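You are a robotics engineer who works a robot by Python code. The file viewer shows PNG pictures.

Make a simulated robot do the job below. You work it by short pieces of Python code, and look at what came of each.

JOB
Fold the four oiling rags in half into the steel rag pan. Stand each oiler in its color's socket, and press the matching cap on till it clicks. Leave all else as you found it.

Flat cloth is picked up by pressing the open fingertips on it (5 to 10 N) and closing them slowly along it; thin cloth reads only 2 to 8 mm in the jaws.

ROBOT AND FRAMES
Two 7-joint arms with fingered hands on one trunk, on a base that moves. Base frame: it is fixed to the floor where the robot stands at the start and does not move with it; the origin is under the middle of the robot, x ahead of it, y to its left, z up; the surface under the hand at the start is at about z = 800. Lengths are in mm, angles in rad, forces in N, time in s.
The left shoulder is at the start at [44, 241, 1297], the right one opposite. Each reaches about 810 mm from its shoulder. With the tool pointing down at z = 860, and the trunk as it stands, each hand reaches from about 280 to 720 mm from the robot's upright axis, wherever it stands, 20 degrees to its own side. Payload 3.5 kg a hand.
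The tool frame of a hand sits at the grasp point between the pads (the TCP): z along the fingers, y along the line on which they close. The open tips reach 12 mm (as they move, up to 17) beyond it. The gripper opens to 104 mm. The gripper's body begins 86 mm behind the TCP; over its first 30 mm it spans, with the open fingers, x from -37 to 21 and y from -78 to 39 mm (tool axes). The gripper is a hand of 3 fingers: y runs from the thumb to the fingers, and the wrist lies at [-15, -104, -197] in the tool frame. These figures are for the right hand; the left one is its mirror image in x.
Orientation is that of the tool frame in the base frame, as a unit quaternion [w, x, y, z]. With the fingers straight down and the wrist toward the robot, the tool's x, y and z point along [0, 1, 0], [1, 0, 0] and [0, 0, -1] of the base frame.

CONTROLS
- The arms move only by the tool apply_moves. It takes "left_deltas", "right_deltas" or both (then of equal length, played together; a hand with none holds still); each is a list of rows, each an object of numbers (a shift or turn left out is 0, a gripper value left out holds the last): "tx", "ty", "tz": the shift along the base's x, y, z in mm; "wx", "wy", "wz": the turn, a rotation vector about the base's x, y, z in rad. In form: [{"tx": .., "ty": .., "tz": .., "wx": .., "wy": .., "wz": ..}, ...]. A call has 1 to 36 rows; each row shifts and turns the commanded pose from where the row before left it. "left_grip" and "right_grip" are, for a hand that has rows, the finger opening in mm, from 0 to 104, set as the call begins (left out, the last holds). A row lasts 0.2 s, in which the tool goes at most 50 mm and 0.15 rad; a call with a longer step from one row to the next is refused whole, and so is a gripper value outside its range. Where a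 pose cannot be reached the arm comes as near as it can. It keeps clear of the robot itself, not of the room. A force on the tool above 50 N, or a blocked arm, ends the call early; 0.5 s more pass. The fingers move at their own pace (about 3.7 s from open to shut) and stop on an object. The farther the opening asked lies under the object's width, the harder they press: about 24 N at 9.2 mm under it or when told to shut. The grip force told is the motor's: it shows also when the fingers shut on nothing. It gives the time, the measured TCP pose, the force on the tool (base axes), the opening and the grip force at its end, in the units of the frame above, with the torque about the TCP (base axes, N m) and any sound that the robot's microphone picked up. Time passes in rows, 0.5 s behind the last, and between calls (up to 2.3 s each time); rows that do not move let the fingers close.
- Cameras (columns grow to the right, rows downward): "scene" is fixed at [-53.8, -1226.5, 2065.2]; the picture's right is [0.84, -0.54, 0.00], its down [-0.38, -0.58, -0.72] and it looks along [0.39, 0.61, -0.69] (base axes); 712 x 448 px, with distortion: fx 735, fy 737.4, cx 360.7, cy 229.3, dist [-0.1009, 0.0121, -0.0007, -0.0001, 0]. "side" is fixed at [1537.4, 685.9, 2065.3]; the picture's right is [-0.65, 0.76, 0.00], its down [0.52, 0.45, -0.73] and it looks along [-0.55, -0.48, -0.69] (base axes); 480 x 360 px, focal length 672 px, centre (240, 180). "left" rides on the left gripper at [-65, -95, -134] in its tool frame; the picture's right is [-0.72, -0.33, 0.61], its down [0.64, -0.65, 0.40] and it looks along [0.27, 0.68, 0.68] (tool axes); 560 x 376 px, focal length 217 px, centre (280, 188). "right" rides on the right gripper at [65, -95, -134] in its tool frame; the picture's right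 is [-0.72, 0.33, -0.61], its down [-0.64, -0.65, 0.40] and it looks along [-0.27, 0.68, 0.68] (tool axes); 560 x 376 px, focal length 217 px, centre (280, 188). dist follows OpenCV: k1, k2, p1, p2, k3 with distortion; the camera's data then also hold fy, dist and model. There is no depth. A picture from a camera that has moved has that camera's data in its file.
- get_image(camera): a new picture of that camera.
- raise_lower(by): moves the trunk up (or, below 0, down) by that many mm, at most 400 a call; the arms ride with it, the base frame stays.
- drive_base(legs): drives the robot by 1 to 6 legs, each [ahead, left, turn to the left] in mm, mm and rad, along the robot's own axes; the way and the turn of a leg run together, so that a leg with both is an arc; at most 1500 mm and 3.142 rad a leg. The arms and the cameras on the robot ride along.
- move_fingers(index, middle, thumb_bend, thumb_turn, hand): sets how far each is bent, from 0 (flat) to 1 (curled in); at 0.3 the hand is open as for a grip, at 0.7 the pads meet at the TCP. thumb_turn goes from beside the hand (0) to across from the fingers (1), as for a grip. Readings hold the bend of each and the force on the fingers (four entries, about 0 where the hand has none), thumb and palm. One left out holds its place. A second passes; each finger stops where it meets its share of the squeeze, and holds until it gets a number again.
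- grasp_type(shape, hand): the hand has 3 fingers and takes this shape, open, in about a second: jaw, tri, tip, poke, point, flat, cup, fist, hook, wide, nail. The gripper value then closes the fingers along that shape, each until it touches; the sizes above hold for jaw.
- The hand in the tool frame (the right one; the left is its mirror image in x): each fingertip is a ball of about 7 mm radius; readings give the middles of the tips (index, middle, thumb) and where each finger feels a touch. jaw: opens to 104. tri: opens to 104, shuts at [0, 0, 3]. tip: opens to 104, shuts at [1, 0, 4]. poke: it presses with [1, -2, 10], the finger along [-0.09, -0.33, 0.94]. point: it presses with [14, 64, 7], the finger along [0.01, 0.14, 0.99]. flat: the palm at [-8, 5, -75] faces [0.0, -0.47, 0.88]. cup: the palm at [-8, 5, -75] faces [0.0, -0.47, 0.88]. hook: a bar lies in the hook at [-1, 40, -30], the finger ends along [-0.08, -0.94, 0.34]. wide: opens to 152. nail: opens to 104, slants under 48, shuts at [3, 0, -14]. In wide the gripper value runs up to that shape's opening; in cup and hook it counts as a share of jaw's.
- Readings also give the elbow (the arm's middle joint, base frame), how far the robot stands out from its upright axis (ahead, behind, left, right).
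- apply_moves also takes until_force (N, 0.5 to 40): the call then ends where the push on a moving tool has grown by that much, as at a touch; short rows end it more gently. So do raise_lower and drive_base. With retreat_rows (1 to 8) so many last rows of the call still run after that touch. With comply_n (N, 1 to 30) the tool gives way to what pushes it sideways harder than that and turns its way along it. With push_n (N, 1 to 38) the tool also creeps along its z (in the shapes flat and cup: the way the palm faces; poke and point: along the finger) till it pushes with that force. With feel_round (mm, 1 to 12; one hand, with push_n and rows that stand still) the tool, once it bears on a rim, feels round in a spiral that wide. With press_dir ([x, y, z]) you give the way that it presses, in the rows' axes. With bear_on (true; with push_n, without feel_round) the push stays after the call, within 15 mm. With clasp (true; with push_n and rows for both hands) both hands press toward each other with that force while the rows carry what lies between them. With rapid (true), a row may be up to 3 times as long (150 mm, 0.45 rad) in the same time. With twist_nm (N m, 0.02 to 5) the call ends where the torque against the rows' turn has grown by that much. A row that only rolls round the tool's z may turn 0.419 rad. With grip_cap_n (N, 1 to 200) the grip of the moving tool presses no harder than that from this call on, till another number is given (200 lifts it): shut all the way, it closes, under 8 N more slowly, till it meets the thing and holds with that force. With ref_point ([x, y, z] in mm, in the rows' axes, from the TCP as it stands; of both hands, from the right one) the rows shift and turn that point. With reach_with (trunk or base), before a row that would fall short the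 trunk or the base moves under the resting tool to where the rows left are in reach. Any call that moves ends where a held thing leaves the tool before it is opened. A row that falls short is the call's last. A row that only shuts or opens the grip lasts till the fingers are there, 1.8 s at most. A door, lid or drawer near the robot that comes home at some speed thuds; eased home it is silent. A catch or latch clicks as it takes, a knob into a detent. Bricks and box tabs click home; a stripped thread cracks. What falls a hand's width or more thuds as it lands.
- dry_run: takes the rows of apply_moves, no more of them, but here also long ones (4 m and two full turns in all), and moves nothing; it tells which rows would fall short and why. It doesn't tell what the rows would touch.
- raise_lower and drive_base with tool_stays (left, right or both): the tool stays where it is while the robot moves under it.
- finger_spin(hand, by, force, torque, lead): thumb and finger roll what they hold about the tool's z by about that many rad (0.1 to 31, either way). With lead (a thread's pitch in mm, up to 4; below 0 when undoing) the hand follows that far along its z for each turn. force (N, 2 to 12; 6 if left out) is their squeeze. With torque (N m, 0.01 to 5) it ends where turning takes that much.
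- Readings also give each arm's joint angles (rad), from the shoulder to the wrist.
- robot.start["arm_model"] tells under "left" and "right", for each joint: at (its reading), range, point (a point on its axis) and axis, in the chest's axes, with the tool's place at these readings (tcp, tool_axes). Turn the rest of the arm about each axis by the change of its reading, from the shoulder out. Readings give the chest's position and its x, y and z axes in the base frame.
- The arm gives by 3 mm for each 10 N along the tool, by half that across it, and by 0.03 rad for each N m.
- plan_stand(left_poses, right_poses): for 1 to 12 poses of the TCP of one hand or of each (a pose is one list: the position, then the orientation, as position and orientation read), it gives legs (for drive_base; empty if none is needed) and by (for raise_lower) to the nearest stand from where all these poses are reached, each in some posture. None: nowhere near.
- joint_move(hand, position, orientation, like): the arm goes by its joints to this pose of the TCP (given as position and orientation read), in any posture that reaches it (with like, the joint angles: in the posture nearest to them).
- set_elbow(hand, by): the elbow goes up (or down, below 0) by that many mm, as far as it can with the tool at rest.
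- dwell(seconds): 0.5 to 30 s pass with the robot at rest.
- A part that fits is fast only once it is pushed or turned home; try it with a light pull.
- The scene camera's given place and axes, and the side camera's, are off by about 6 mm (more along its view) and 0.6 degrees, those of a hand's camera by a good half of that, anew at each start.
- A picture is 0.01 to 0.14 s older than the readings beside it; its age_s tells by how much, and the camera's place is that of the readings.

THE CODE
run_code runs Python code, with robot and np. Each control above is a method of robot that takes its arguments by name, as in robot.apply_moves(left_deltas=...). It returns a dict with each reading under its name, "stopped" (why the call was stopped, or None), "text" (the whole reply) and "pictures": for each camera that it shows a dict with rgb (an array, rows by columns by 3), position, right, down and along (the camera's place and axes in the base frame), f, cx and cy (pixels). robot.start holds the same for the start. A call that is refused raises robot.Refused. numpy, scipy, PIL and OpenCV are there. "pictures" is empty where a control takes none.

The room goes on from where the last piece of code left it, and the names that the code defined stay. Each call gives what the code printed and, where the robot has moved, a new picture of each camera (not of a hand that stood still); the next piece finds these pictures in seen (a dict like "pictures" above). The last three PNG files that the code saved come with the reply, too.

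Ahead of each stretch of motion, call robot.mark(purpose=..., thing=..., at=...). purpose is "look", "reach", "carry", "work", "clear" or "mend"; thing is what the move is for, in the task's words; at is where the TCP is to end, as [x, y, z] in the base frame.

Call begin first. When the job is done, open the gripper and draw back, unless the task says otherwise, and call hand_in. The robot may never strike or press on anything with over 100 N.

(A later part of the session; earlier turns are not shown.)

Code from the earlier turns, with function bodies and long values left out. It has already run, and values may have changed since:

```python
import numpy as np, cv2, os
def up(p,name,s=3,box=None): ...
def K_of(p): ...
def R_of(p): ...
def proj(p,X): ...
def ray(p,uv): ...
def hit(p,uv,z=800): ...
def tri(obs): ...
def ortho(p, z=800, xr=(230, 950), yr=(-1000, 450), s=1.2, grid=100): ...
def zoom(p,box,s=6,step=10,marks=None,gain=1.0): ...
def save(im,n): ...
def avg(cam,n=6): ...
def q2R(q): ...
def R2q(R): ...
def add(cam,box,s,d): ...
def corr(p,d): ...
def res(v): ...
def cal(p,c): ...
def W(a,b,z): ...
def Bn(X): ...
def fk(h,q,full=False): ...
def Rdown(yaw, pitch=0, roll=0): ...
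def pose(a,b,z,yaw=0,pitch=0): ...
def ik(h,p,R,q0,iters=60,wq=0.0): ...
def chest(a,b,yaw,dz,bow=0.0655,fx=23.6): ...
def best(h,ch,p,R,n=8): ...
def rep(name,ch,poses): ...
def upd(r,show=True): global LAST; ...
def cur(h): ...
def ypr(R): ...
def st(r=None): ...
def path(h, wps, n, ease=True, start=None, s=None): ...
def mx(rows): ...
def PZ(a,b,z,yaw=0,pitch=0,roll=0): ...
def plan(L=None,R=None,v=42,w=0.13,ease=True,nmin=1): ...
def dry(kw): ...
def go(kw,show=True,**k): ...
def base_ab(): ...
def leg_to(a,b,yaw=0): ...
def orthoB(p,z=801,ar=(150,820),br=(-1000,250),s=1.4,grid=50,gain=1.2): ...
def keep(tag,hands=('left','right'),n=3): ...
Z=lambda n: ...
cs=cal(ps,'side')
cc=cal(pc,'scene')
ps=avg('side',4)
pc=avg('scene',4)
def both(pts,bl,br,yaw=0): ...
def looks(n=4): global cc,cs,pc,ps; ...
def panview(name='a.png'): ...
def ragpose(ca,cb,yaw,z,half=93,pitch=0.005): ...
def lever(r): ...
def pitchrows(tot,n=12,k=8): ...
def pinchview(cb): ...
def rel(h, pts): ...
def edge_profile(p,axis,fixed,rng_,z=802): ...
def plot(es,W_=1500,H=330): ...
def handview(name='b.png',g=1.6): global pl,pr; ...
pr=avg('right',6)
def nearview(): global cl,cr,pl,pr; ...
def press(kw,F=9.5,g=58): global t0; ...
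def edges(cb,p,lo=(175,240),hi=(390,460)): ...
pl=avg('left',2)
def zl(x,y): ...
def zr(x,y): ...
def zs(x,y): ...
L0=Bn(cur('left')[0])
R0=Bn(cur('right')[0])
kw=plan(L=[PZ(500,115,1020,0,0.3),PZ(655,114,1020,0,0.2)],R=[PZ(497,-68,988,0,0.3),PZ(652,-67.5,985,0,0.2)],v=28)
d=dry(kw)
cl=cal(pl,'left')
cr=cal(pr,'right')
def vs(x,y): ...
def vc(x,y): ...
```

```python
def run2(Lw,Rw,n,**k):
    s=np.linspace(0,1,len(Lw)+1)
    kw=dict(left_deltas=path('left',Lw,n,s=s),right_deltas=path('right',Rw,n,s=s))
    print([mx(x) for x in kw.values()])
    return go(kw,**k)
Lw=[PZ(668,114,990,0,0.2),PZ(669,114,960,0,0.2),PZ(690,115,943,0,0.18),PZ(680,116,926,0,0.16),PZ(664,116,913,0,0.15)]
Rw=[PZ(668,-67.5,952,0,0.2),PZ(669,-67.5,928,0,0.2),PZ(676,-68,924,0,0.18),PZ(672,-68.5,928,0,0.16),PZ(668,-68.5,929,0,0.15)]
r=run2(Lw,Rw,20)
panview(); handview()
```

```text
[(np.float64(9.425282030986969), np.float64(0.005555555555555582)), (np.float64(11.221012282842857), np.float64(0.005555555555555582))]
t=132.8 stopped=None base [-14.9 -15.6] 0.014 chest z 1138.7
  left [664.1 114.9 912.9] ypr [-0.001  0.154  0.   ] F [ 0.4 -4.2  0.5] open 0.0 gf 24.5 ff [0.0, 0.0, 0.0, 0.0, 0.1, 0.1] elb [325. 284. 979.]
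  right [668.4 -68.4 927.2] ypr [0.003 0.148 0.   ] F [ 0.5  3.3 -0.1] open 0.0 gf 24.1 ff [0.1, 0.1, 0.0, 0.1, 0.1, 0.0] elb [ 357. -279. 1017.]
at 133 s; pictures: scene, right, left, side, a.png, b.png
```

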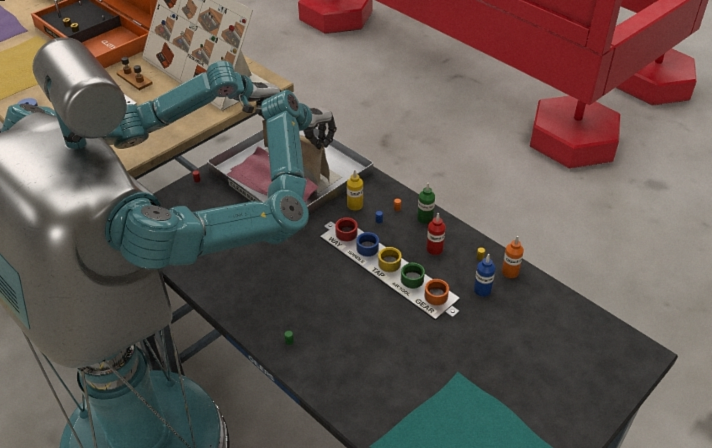

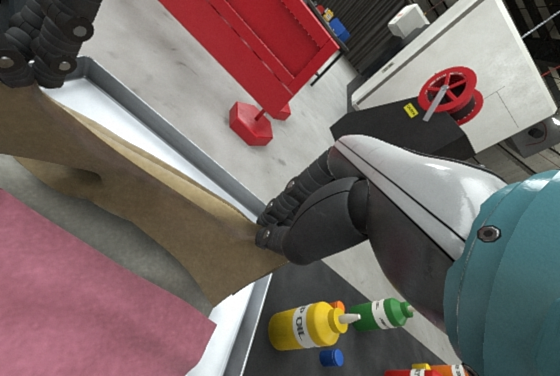

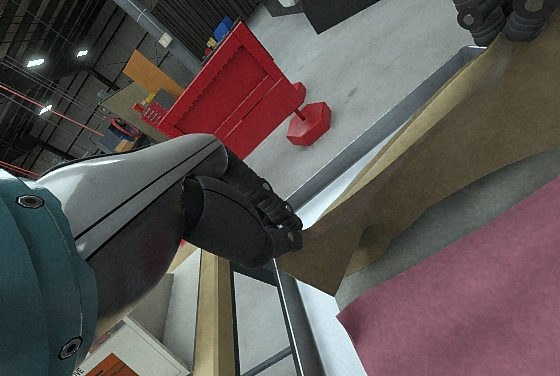

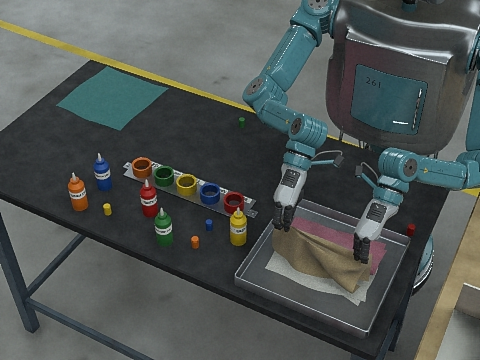

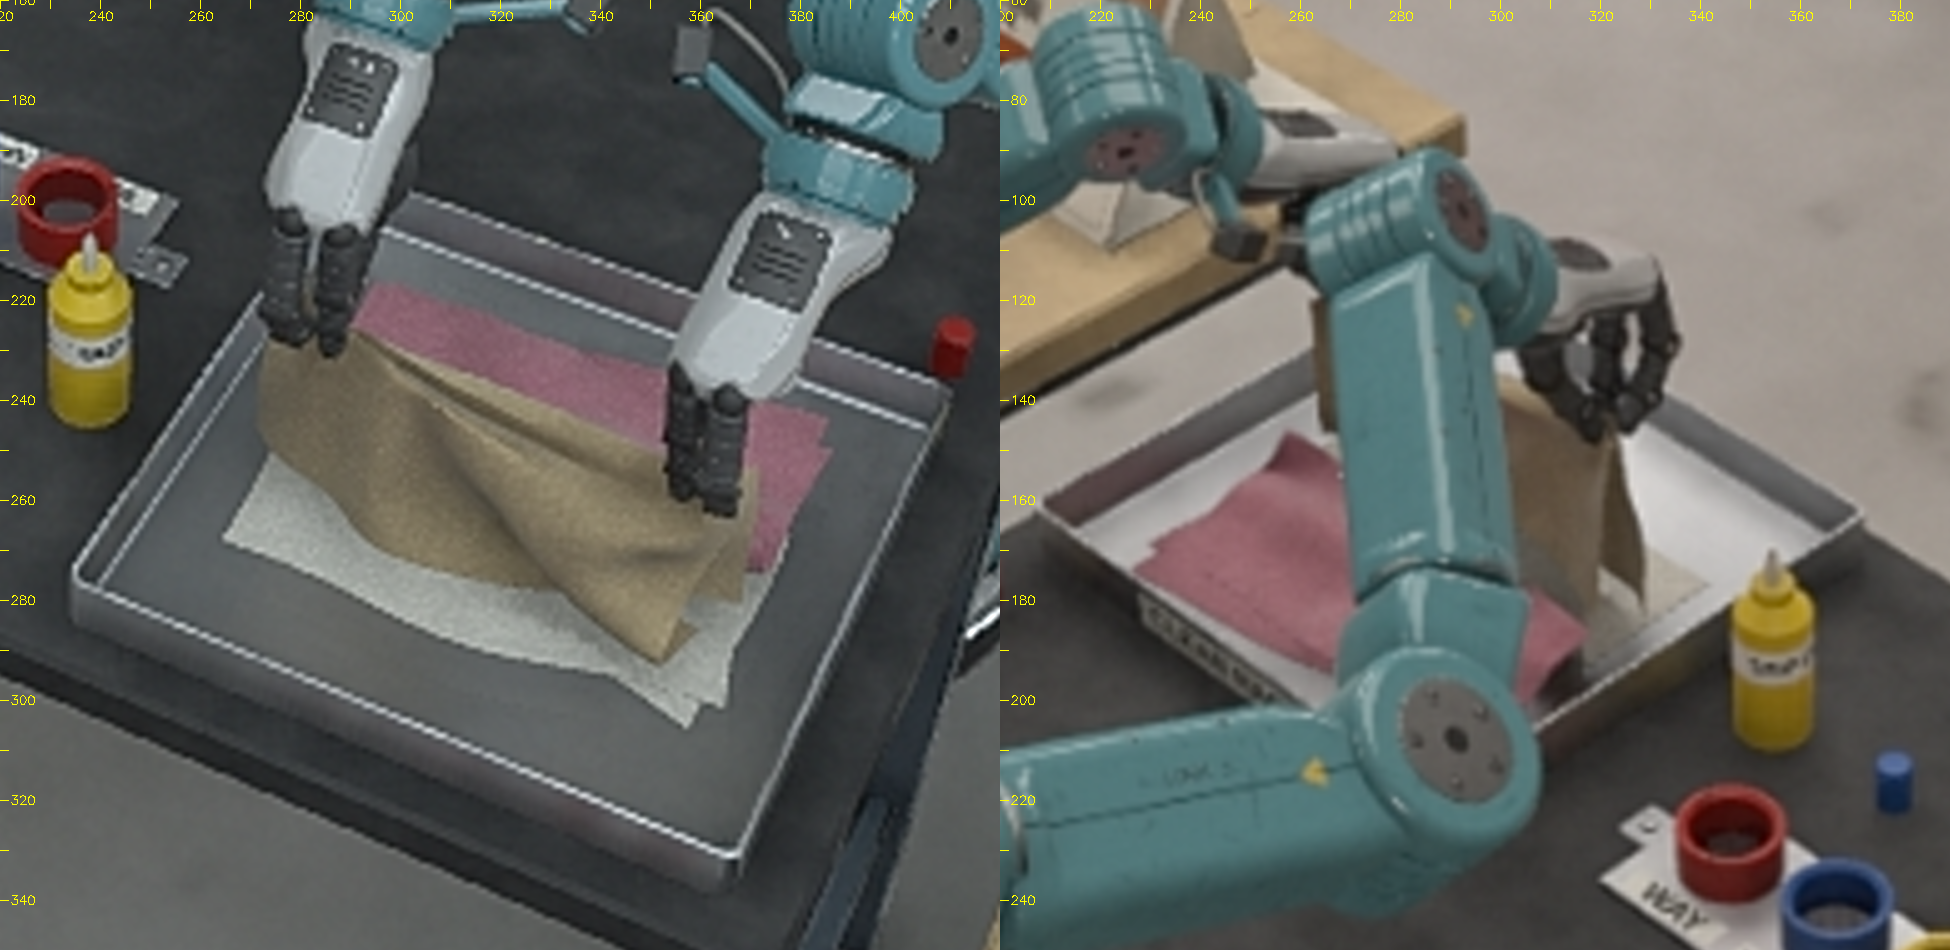

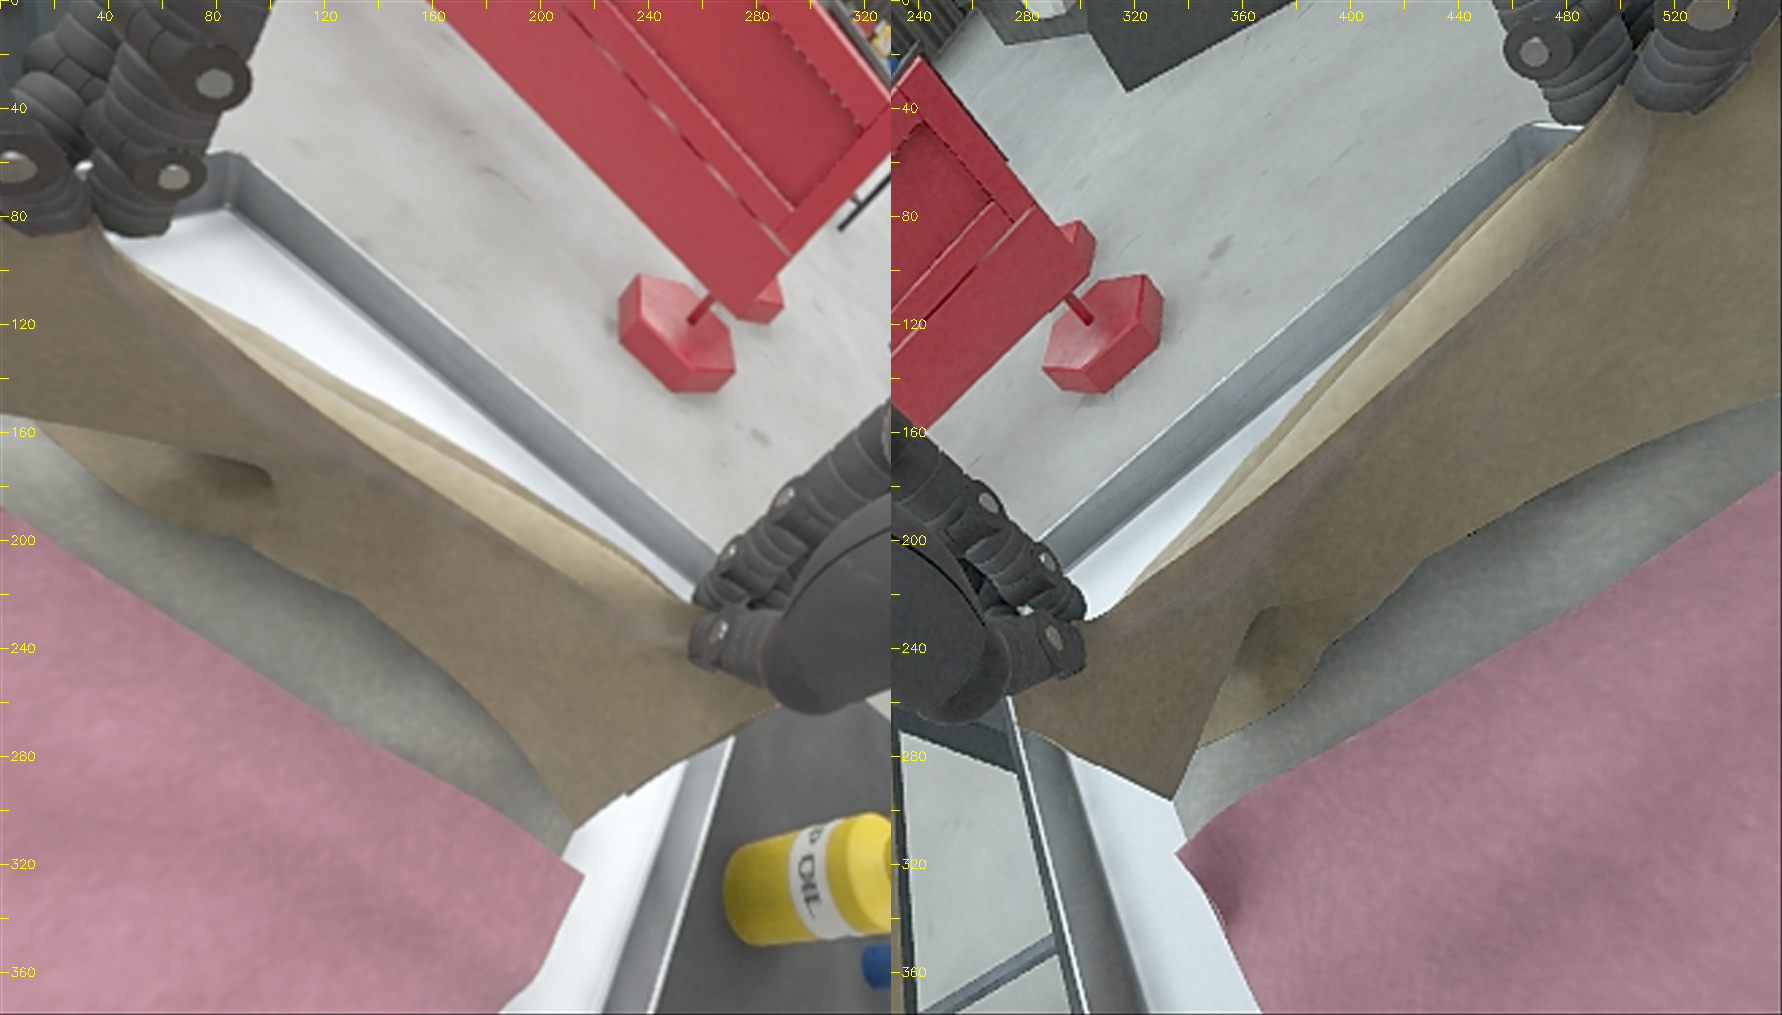

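```python
cl=cal(pl,'left');cr=cal(pr,'right')
for nm,o in [('near-left',[(cl,zl(1172,801)),(cs,vs(741,602))]),('near-right',[(cr,zr(575,830)),(cc,vc(1597,617))]),('far-right',[(cr,zr(627,797)),(cc,vc(1645,617))])]:
    X,e=tri(o); print(nm,Bn(X).round(1),np.round(e,1))
print('far-left',Bn(hit(cs,vs(696,630),809)).round(1))
for x,y in [(1197,748),(1270,712),(1320,660)]: print(Bn(hit(cl,zl(x,y),809)).round(1))
for x,y in [(40,427),(140,505),(240,540),(350,597)]: print(Bn(hit(cr,zr(x,y),809)).round(1))
save(np.hstack([orthoB(cl,z=809,ar=(600,760),br=(-150,200),s=2.5,gain=2,grid=25),orthoB(cr,z=809,ar=(600,760),br=(-150,200),s=2.5,gain=2,grid=25)]),'a.png')
```

```text
near-left [641.9 139.2 818.5] [0.6 0.6]
near-right [634.6 -90.6 825.2] [0.7 0.7]
far-right [ 655.1 -105.7  822.1] [0.1 0.1]
far-left [659.4 125.4 809. ]
[657.8 123.9 809. ]
[653.8  92.1 809. ]
[659.5  66.2 809. ]
[657.3 123.  809. ]
[653.9  88.  809. ]
[662.   61.7 809. ]
[666.6  23.4 809. ]
at 133 s; pictures: a.png
```

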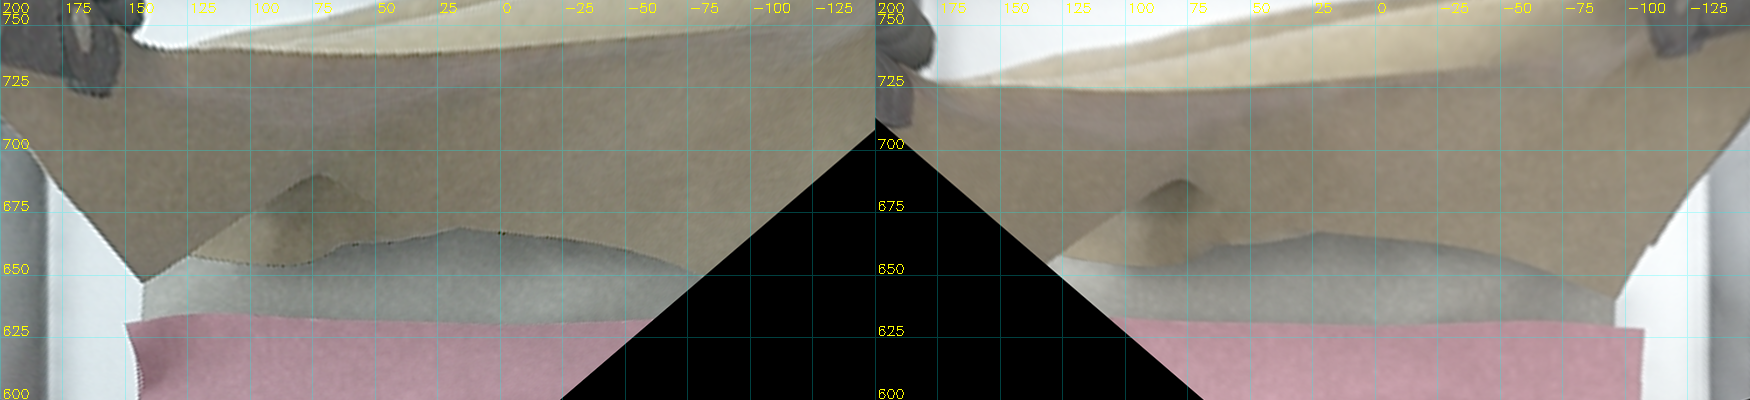

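```python
Lw=[PZ(672,108,902,0,0.15),PZ(697,108,888,0,0.15),PZ(720,108,867,0,0.15)]
Rw=[PZ(674,-75,909,0,0.15),PZ(699,-75,895,0,0.15),PZ(724,-75,872,0,0.15)]
r=run2(Lw,Rw,13)
panview(); handview()
```

```text
[(np.float64(8.718910217929235), np.float64(0.0011071939850740631)), (np.float64(9.47869635637343), np.float64(0.0009443244905189377))]
t=135.9 stopped=None base [-14.9 -15.6] 0.014 chest z 1138.7
  left [719.6 108.  866.6] ypr [ 0.006  0.152 -0.002] F [ 0.1 -3.9  0.1] open 0.0 gf 23.8 ff [0.0, 0.0, 0.0, 0.0, 0.0, 0.0] elb [340. 247. 997.]
  right [723.6 -75.3 872.8] ypr [0.003 0.148 0.   ] F [0.1 3.2 0.5] open 0.0 gf 24.1 ff [0.0, 0.0, 0.0, 0.0, 0.1, 0.0] elb [ 360. -246. 1023.]
at 136 s; pictures: scene, right, left, side, a.png, b.png
```

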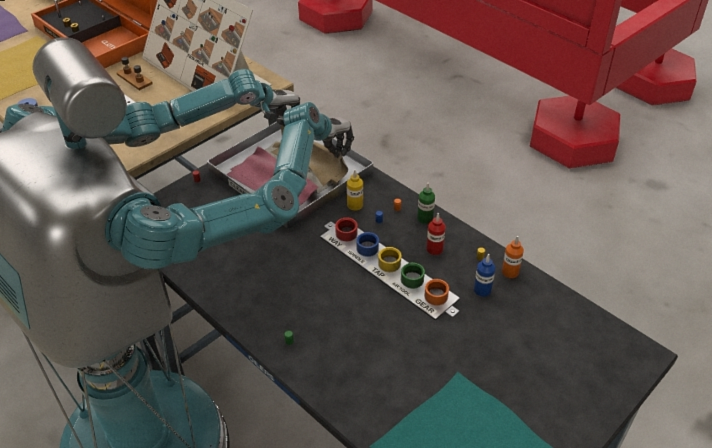

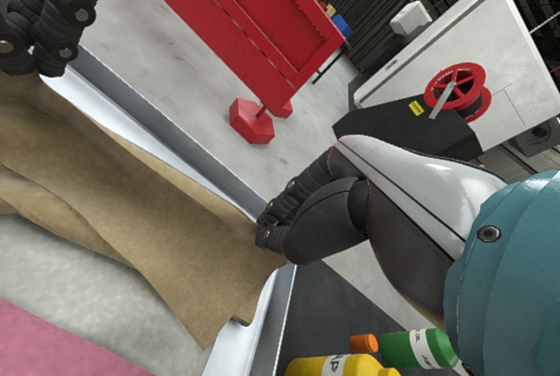

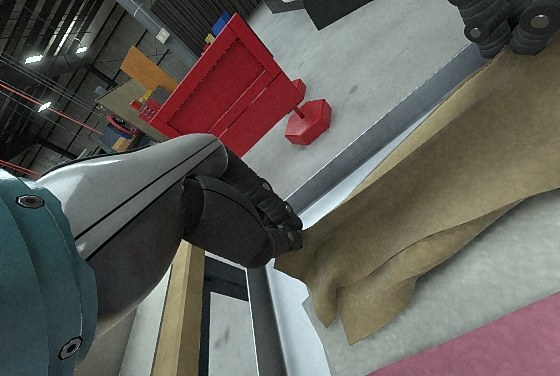

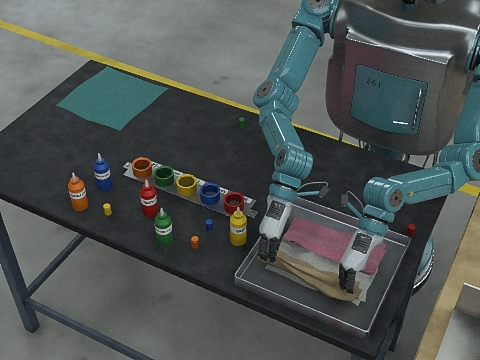

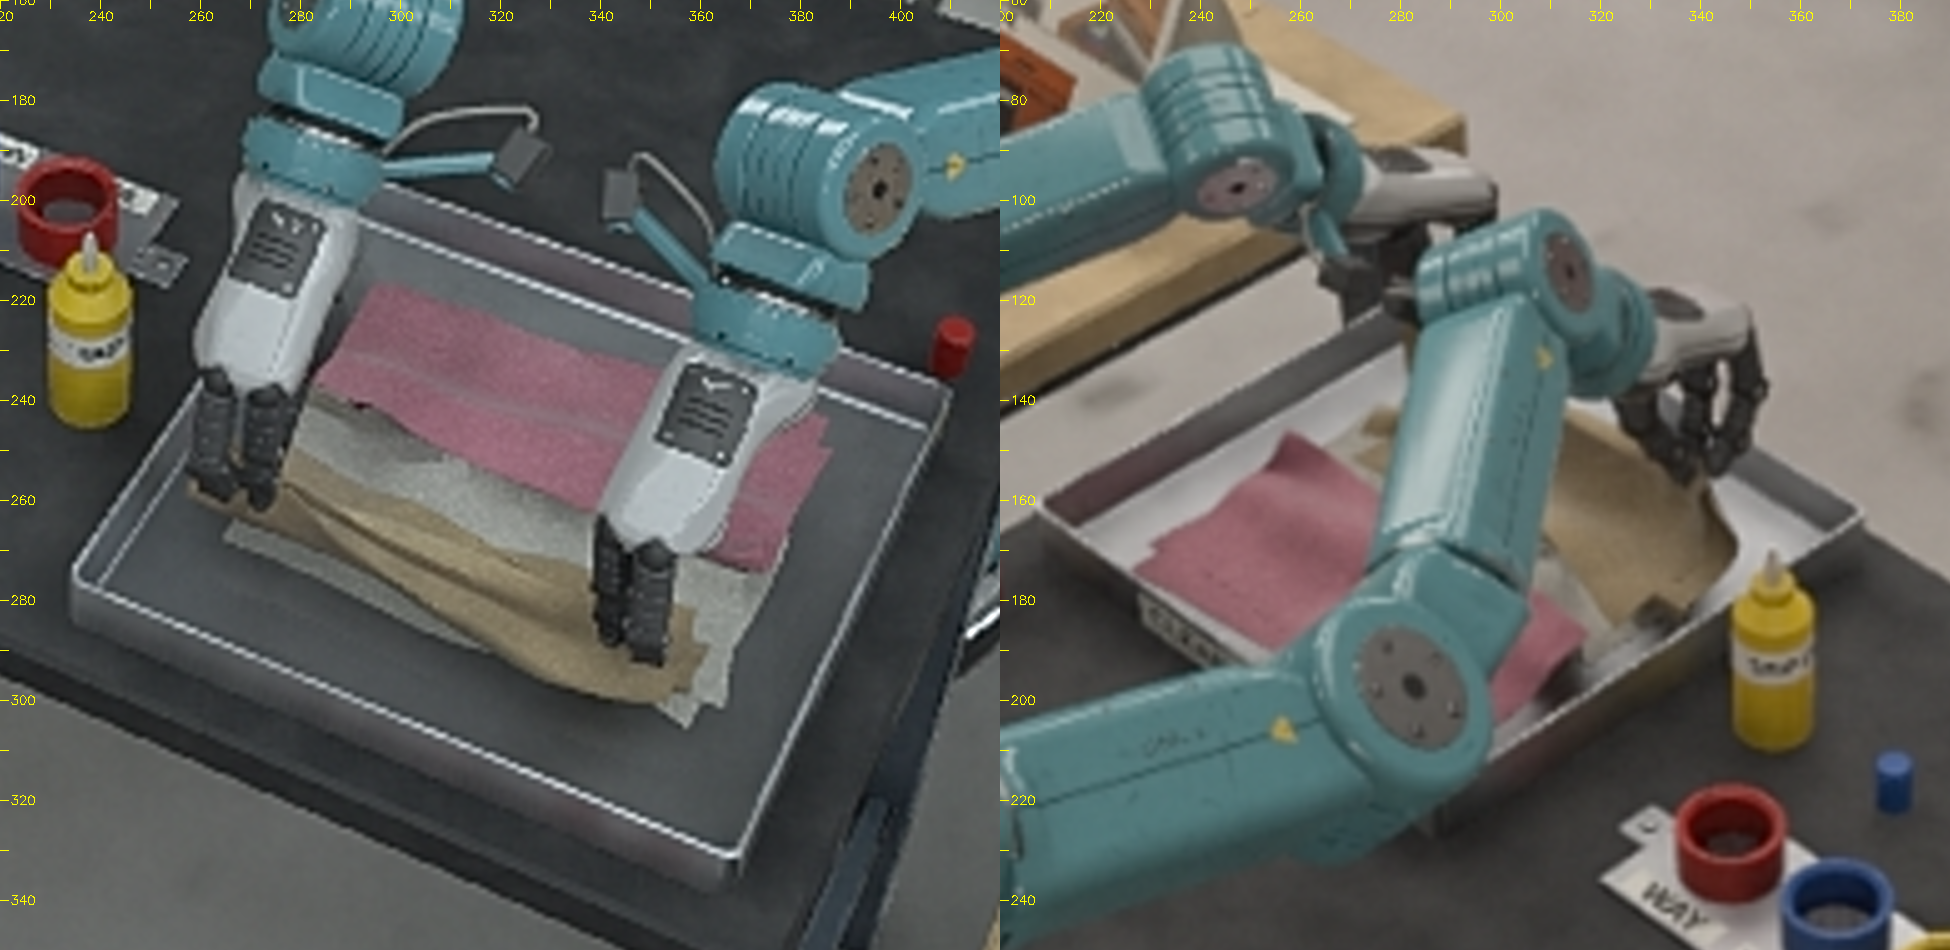

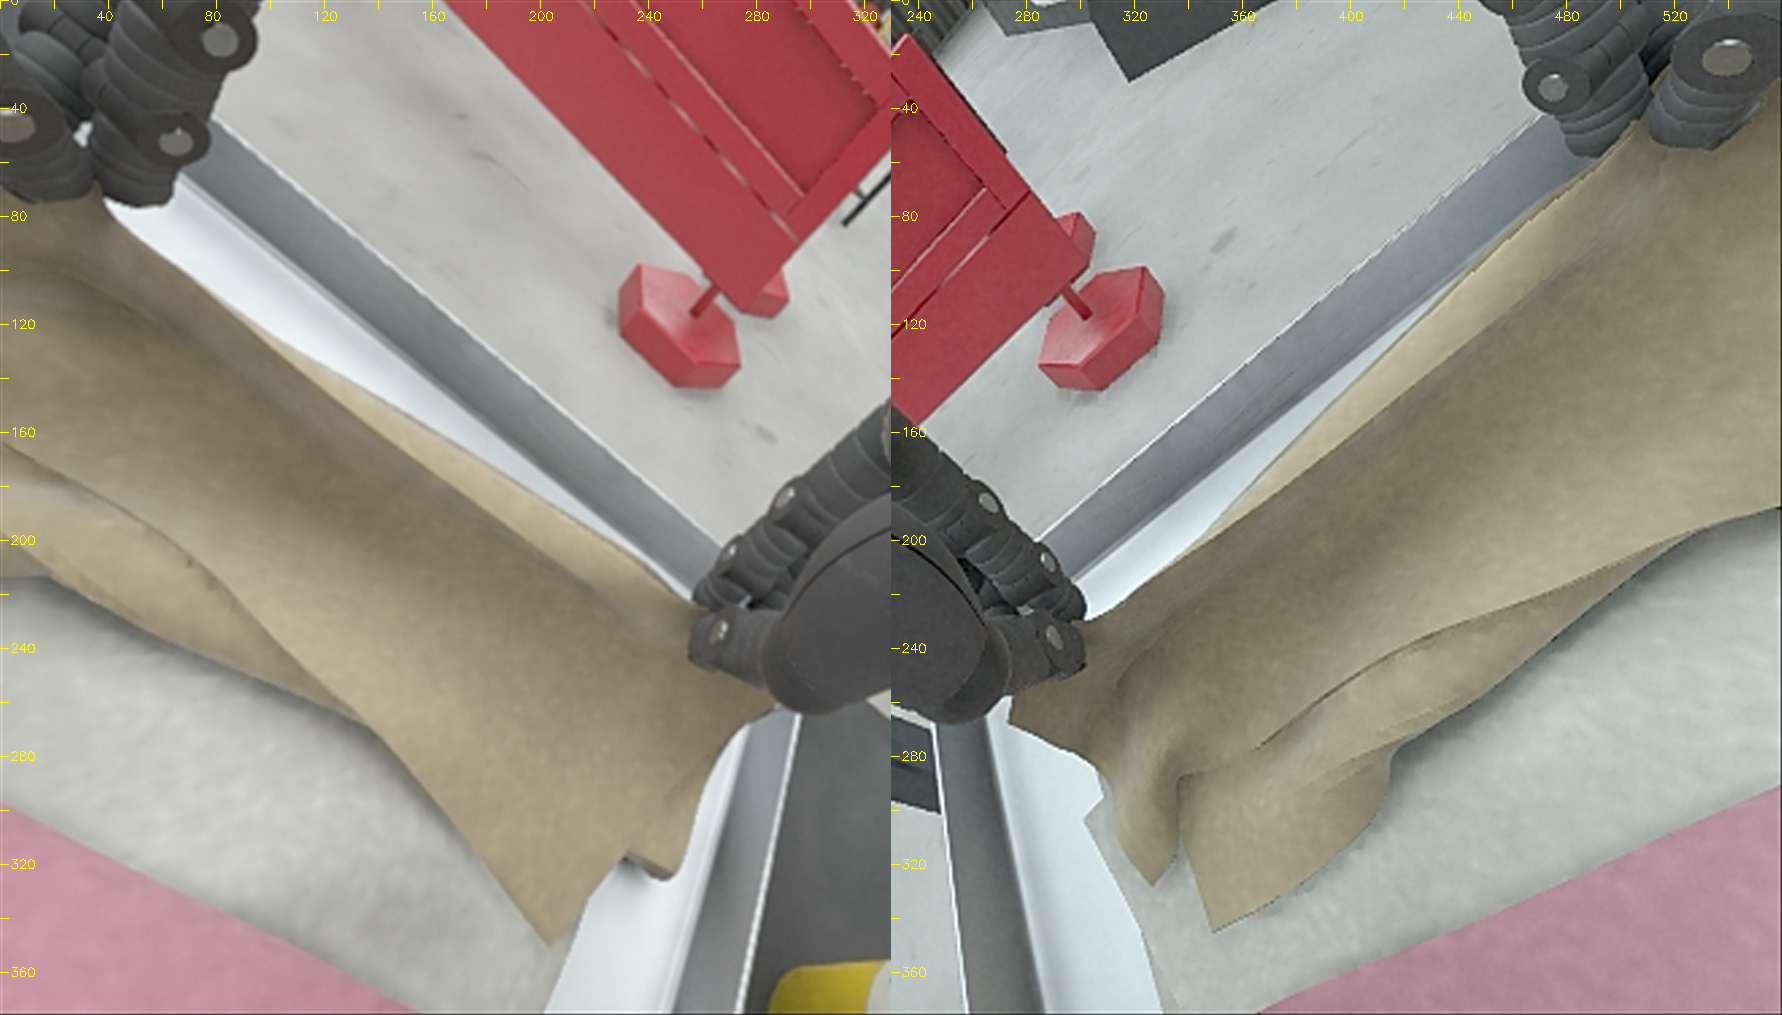

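```python
def farview(name='a.png'):
    global pl,pr,cl,cr
    pl=avg('left',4);pr=avg('right',4);cl=cal(pl,'left');cr=cal(pr,'right'); looks(6)
    top=np.hstack([orthoB(cl,z=809,ar=(610,790),br=(-150,200),s=2.5,gain=1.8,grid=25),orthoB(cr,z=809,ar=(610,790),br=(-150,200),s=2.5,gain=1.8,grid=25)])
    mid=np.hstack([zoom(pl,(270,230,440,360),5.15,gain=1.8),zoom(pr,(130,240,300,370),5.15,gain=1.8)])[:,:1750]
    bot=np.hstack([zoom(ps,(245,235,380,315),7.5,gain=1.5),zoom(pc,(280,130,379,210),7.5,gain=1.5)])[:,:1750]
    save(np.vstack([top,mid,bot]),name)
farview()
```

```text
at 136 s; pictures: a.png
```

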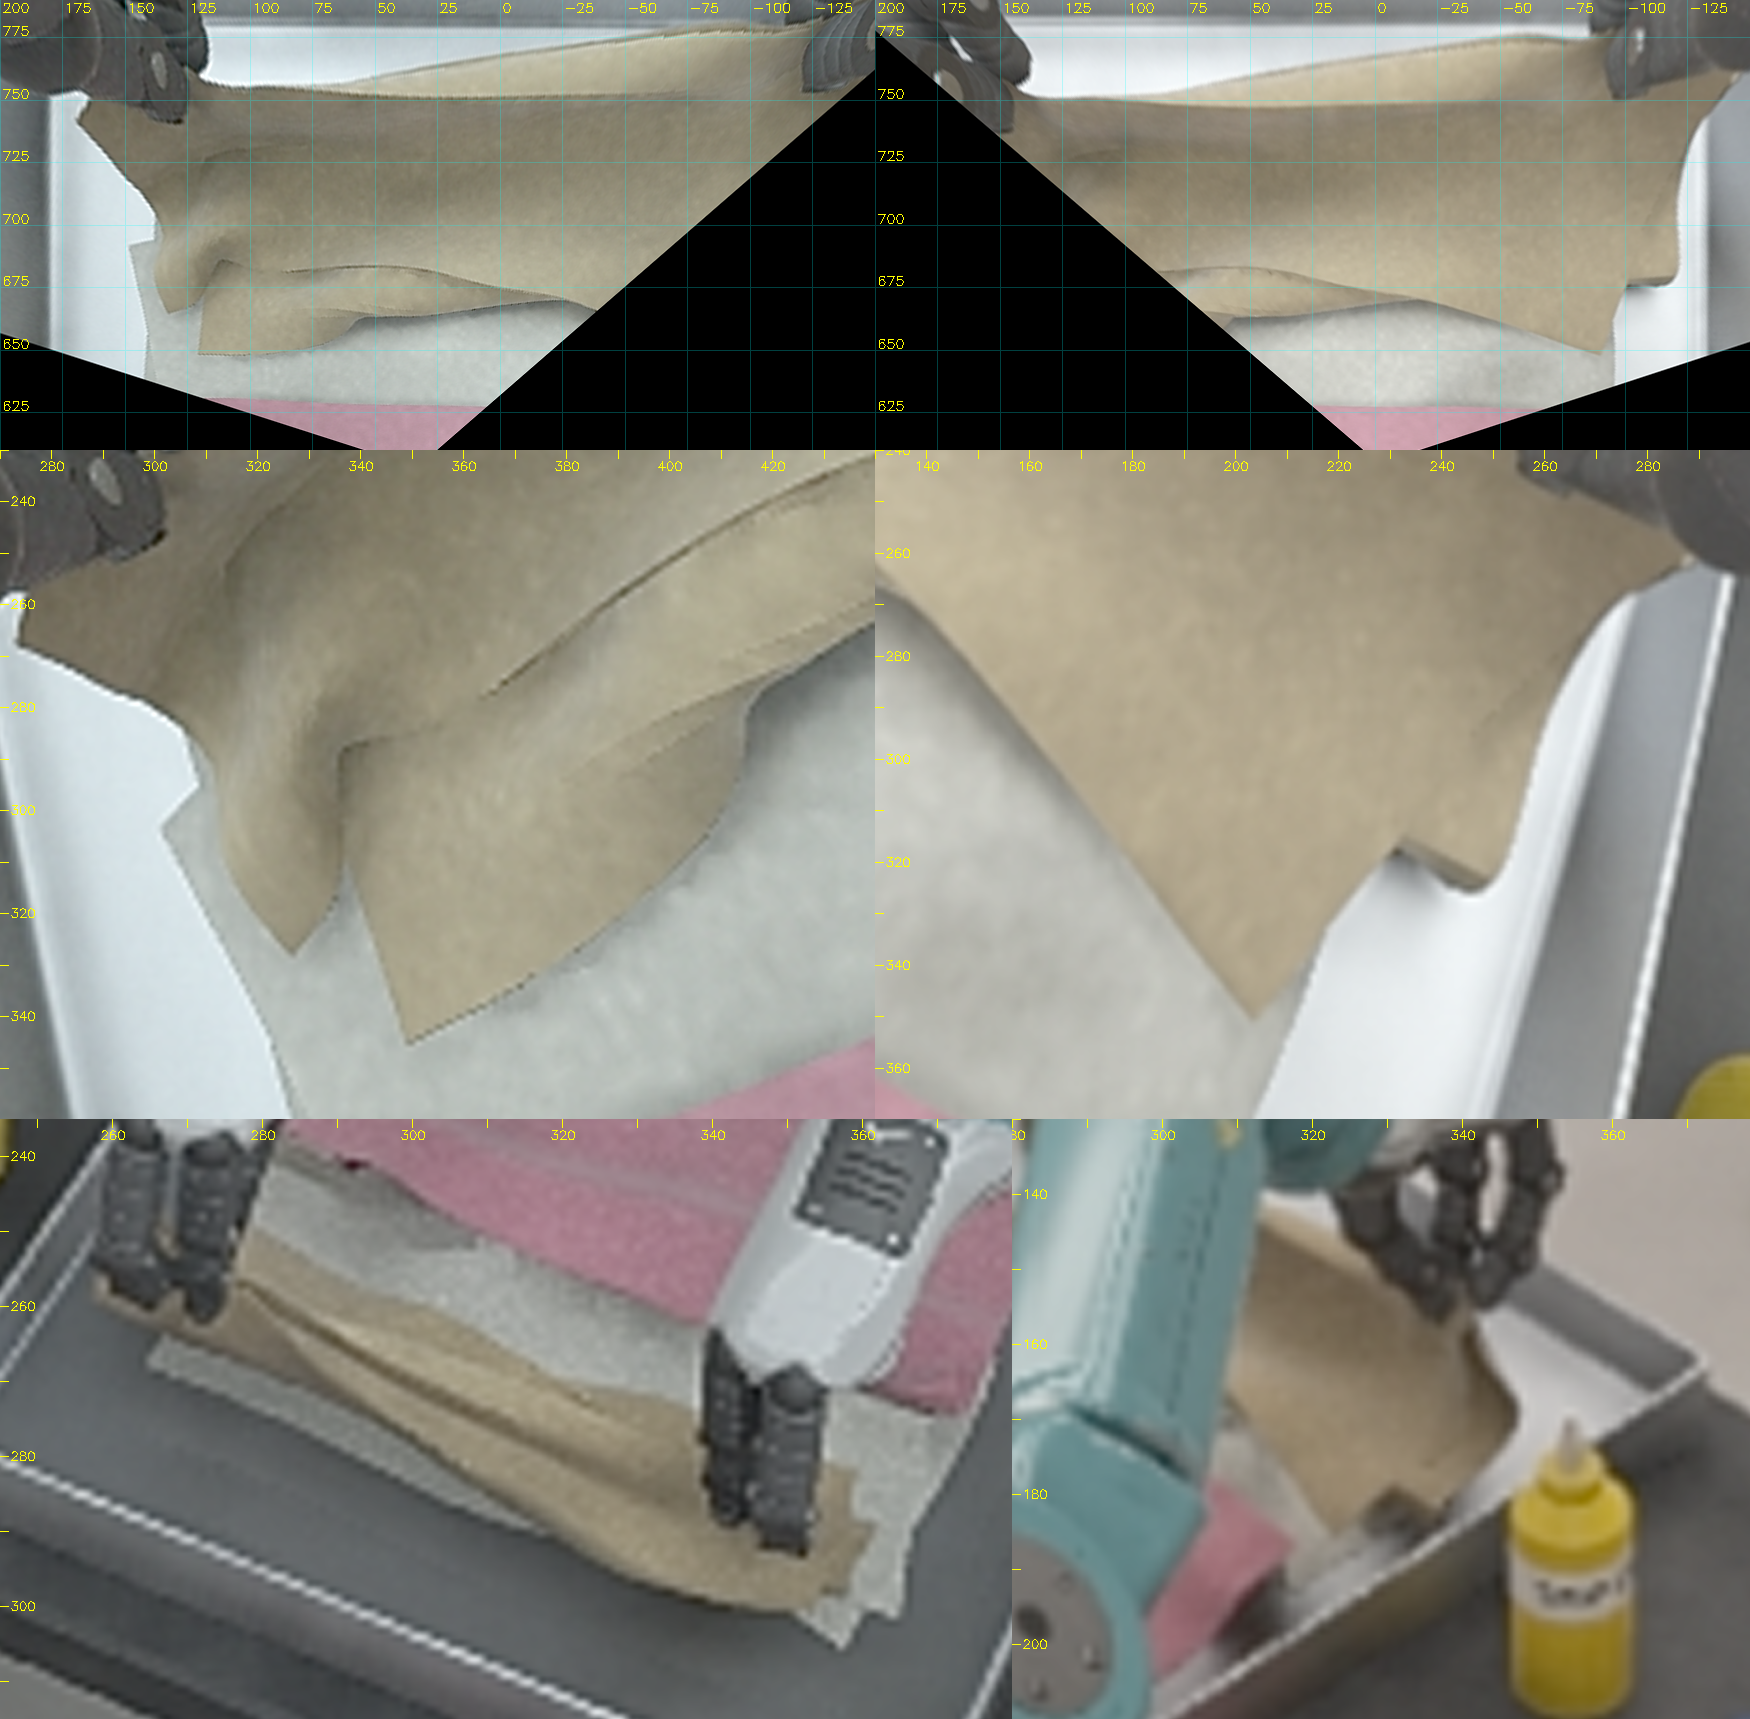

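```python
robot.mark(purpose='mend',thing='tan oiling rag',at=list(W(752,112,838)))
Lw=[PZ(690,110,920,0,0.15),PZ(660,112,965,0,0.15),PZ(632,112,984,0,0.15)]
Rw=[PZ(695,-72,905,0,0.15),PZ(662,-68,932,0,0.15),PZ(632,-66,942,0,0.15)]
r=run2(Lw,Rw,11)
Lw=[PZ(645,112,962,0,0.15),PZ(672,112,945,0,0.15),PZ(703,112,934,0,0.15)]
Rw=[PZ(645,-66,920,0,0.15),PZ(672,-66,903,0,0.15),PZ(706,-66,892,0,0.15)]
r=run2(Lw,Rw,12)
farview()
```

```text
[(np.float64(20.383203309108783), np.float64(0.002086648073564861)), (np.float64(14.983314137141898), np.float64(0.0011541743773011654))]
t=138.6 stopped=None base [-14.9 -15.6] 0.014 chest z 1138.6
  left [631.8 113.5 984.1] ypr [-0.002  0.148  0.004] F [ 0.2 -4.2 -1.9] open 0.0 gf 24.1 ff [0.0, 0.1, 0.0, 0.1, 0.1, 0.1] elb [ 337.  287. 1001.]
  right [632.3 -65.9 942.4] ypr [-0.001  0.154  0.   ] F [0.  3.4 1. ] open 0.0 gf 24.2 ff [0.0, 0.0, 0.0, 0.1, 0.0, 0.1] elb [ 352. -291. 1009.]
[(np.float64(10.214910578379161), np.float64(0.0012290759706384173)), (np.float64(10.840004341559641), np.float64(0.0012179133835815157))]
t=141.5 stopped=None base [-14.9 -15.6] 0.014 chest z 1138.6
  left [702.7 111.1 933.6] ypr [-0.001  0.147 -0.   ] F [-0.2 -3.1 -0.8] open 0.0 gf 24.4 ff [0.0, 0.0, 0.0, 0.1, 0.0, 0.1] elb [ 346.  260. 1012.]
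  right [706.2 -66.5 891.7] ypr [-0.001  0.149 -0.001] F [-0.2  2.7  1.3] open 0.0 gf 23.1 ff [0.0, 0.1, 0.0, 0.0, 0.0, 0.0] elb [ 359. -254. 1019.]
at 142 s; pictures: scene, right, left, side, a.png
```

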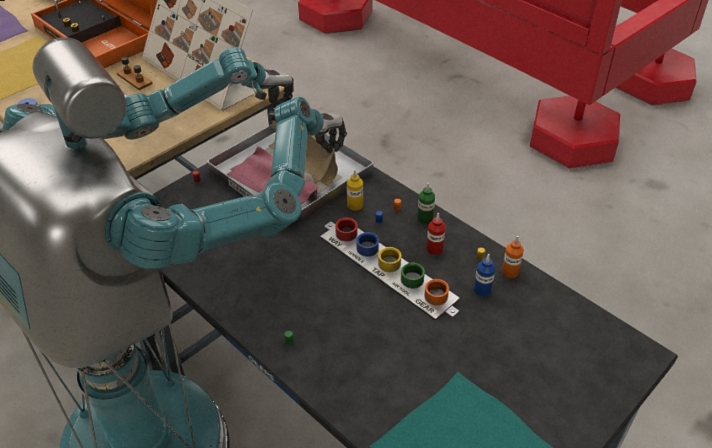

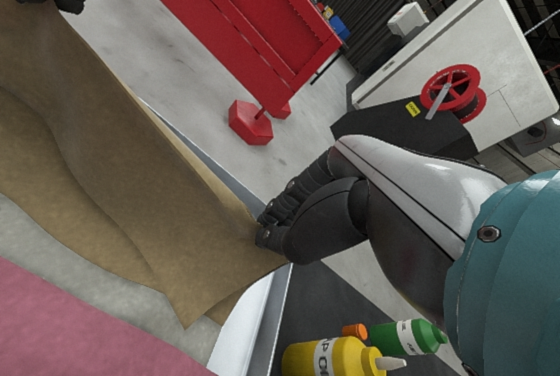

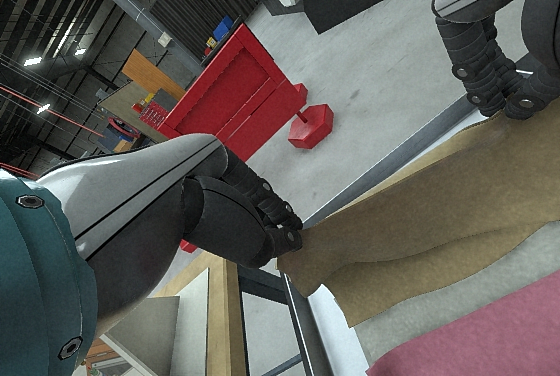

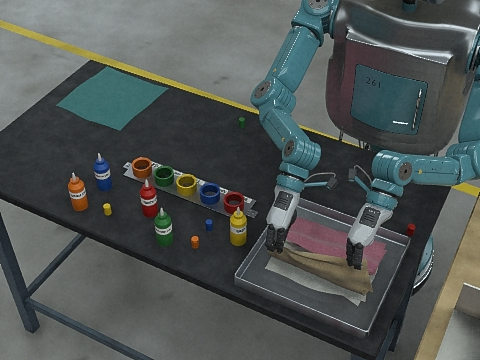

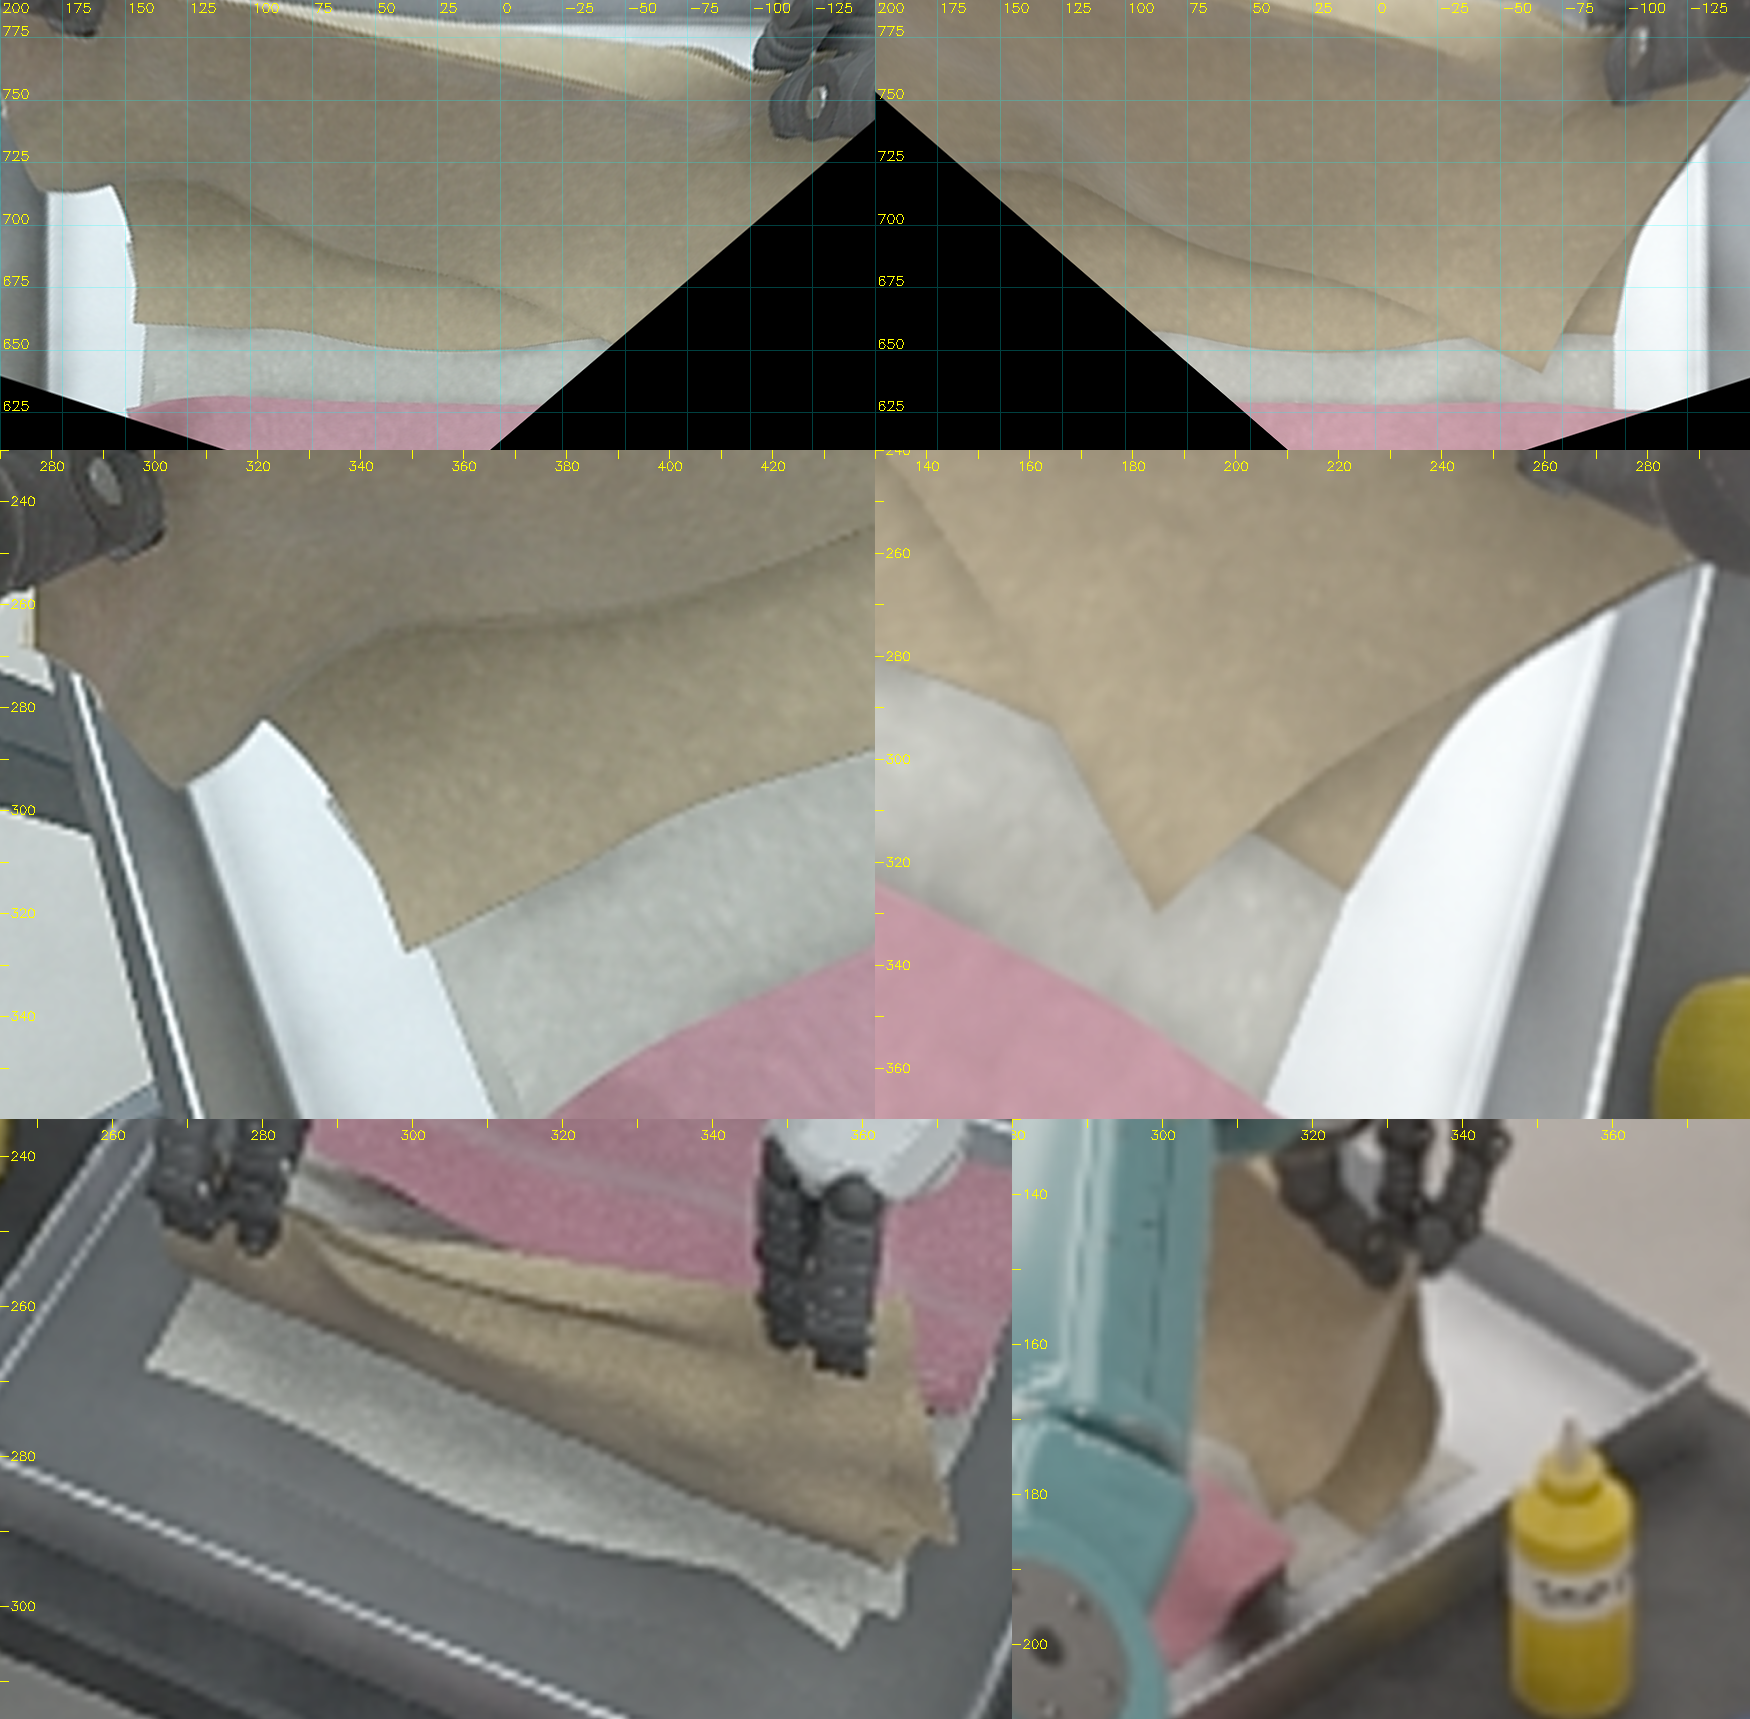

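```python
Lw=[PZ(688,110,925,0,0.15),PZ(674,108,914,0,0.15),PZ(672,107,907,0,0.15)]
Rw=[PZ(698,-70,901,0,0.15),PZ(691,-73,906,0,0.15),PZ(689,-75,907,0,0.15)]
r=run2(Lw,Rw,9)
farview()
```

```text
[(np.float64(8.594436797604148), np.float64(0.0015969292900908294)), (np.float64(5.282558854178287), np.float64(0.0007707654821374622))]
t=143.6 stopped=None base [-14.9 -15.6] 0.014 chest z 1138.4
  left [672.4 107.  907.5] ypr [-0.001  0.147 -0.   ] F [ 0.8 -2.3 -0.1] open 0.0 gf 24.0 ff [0.0, 0.1, 0.1, 0.0, 0.0, 0.0] elb [328. 272. 981.]
  right [688.8 -74.8 906.2] ypr [ 0.     0.152 -0.001] F [0.2 2.2 0.1] open 0.0 gf 24.1 ff [0.0, 0.0, 0.0, 0.1, 0.0, 0.1] elb [ 357. -274. 1016.]
at 144 s; pictures: scene, right, left, side, a.png
```

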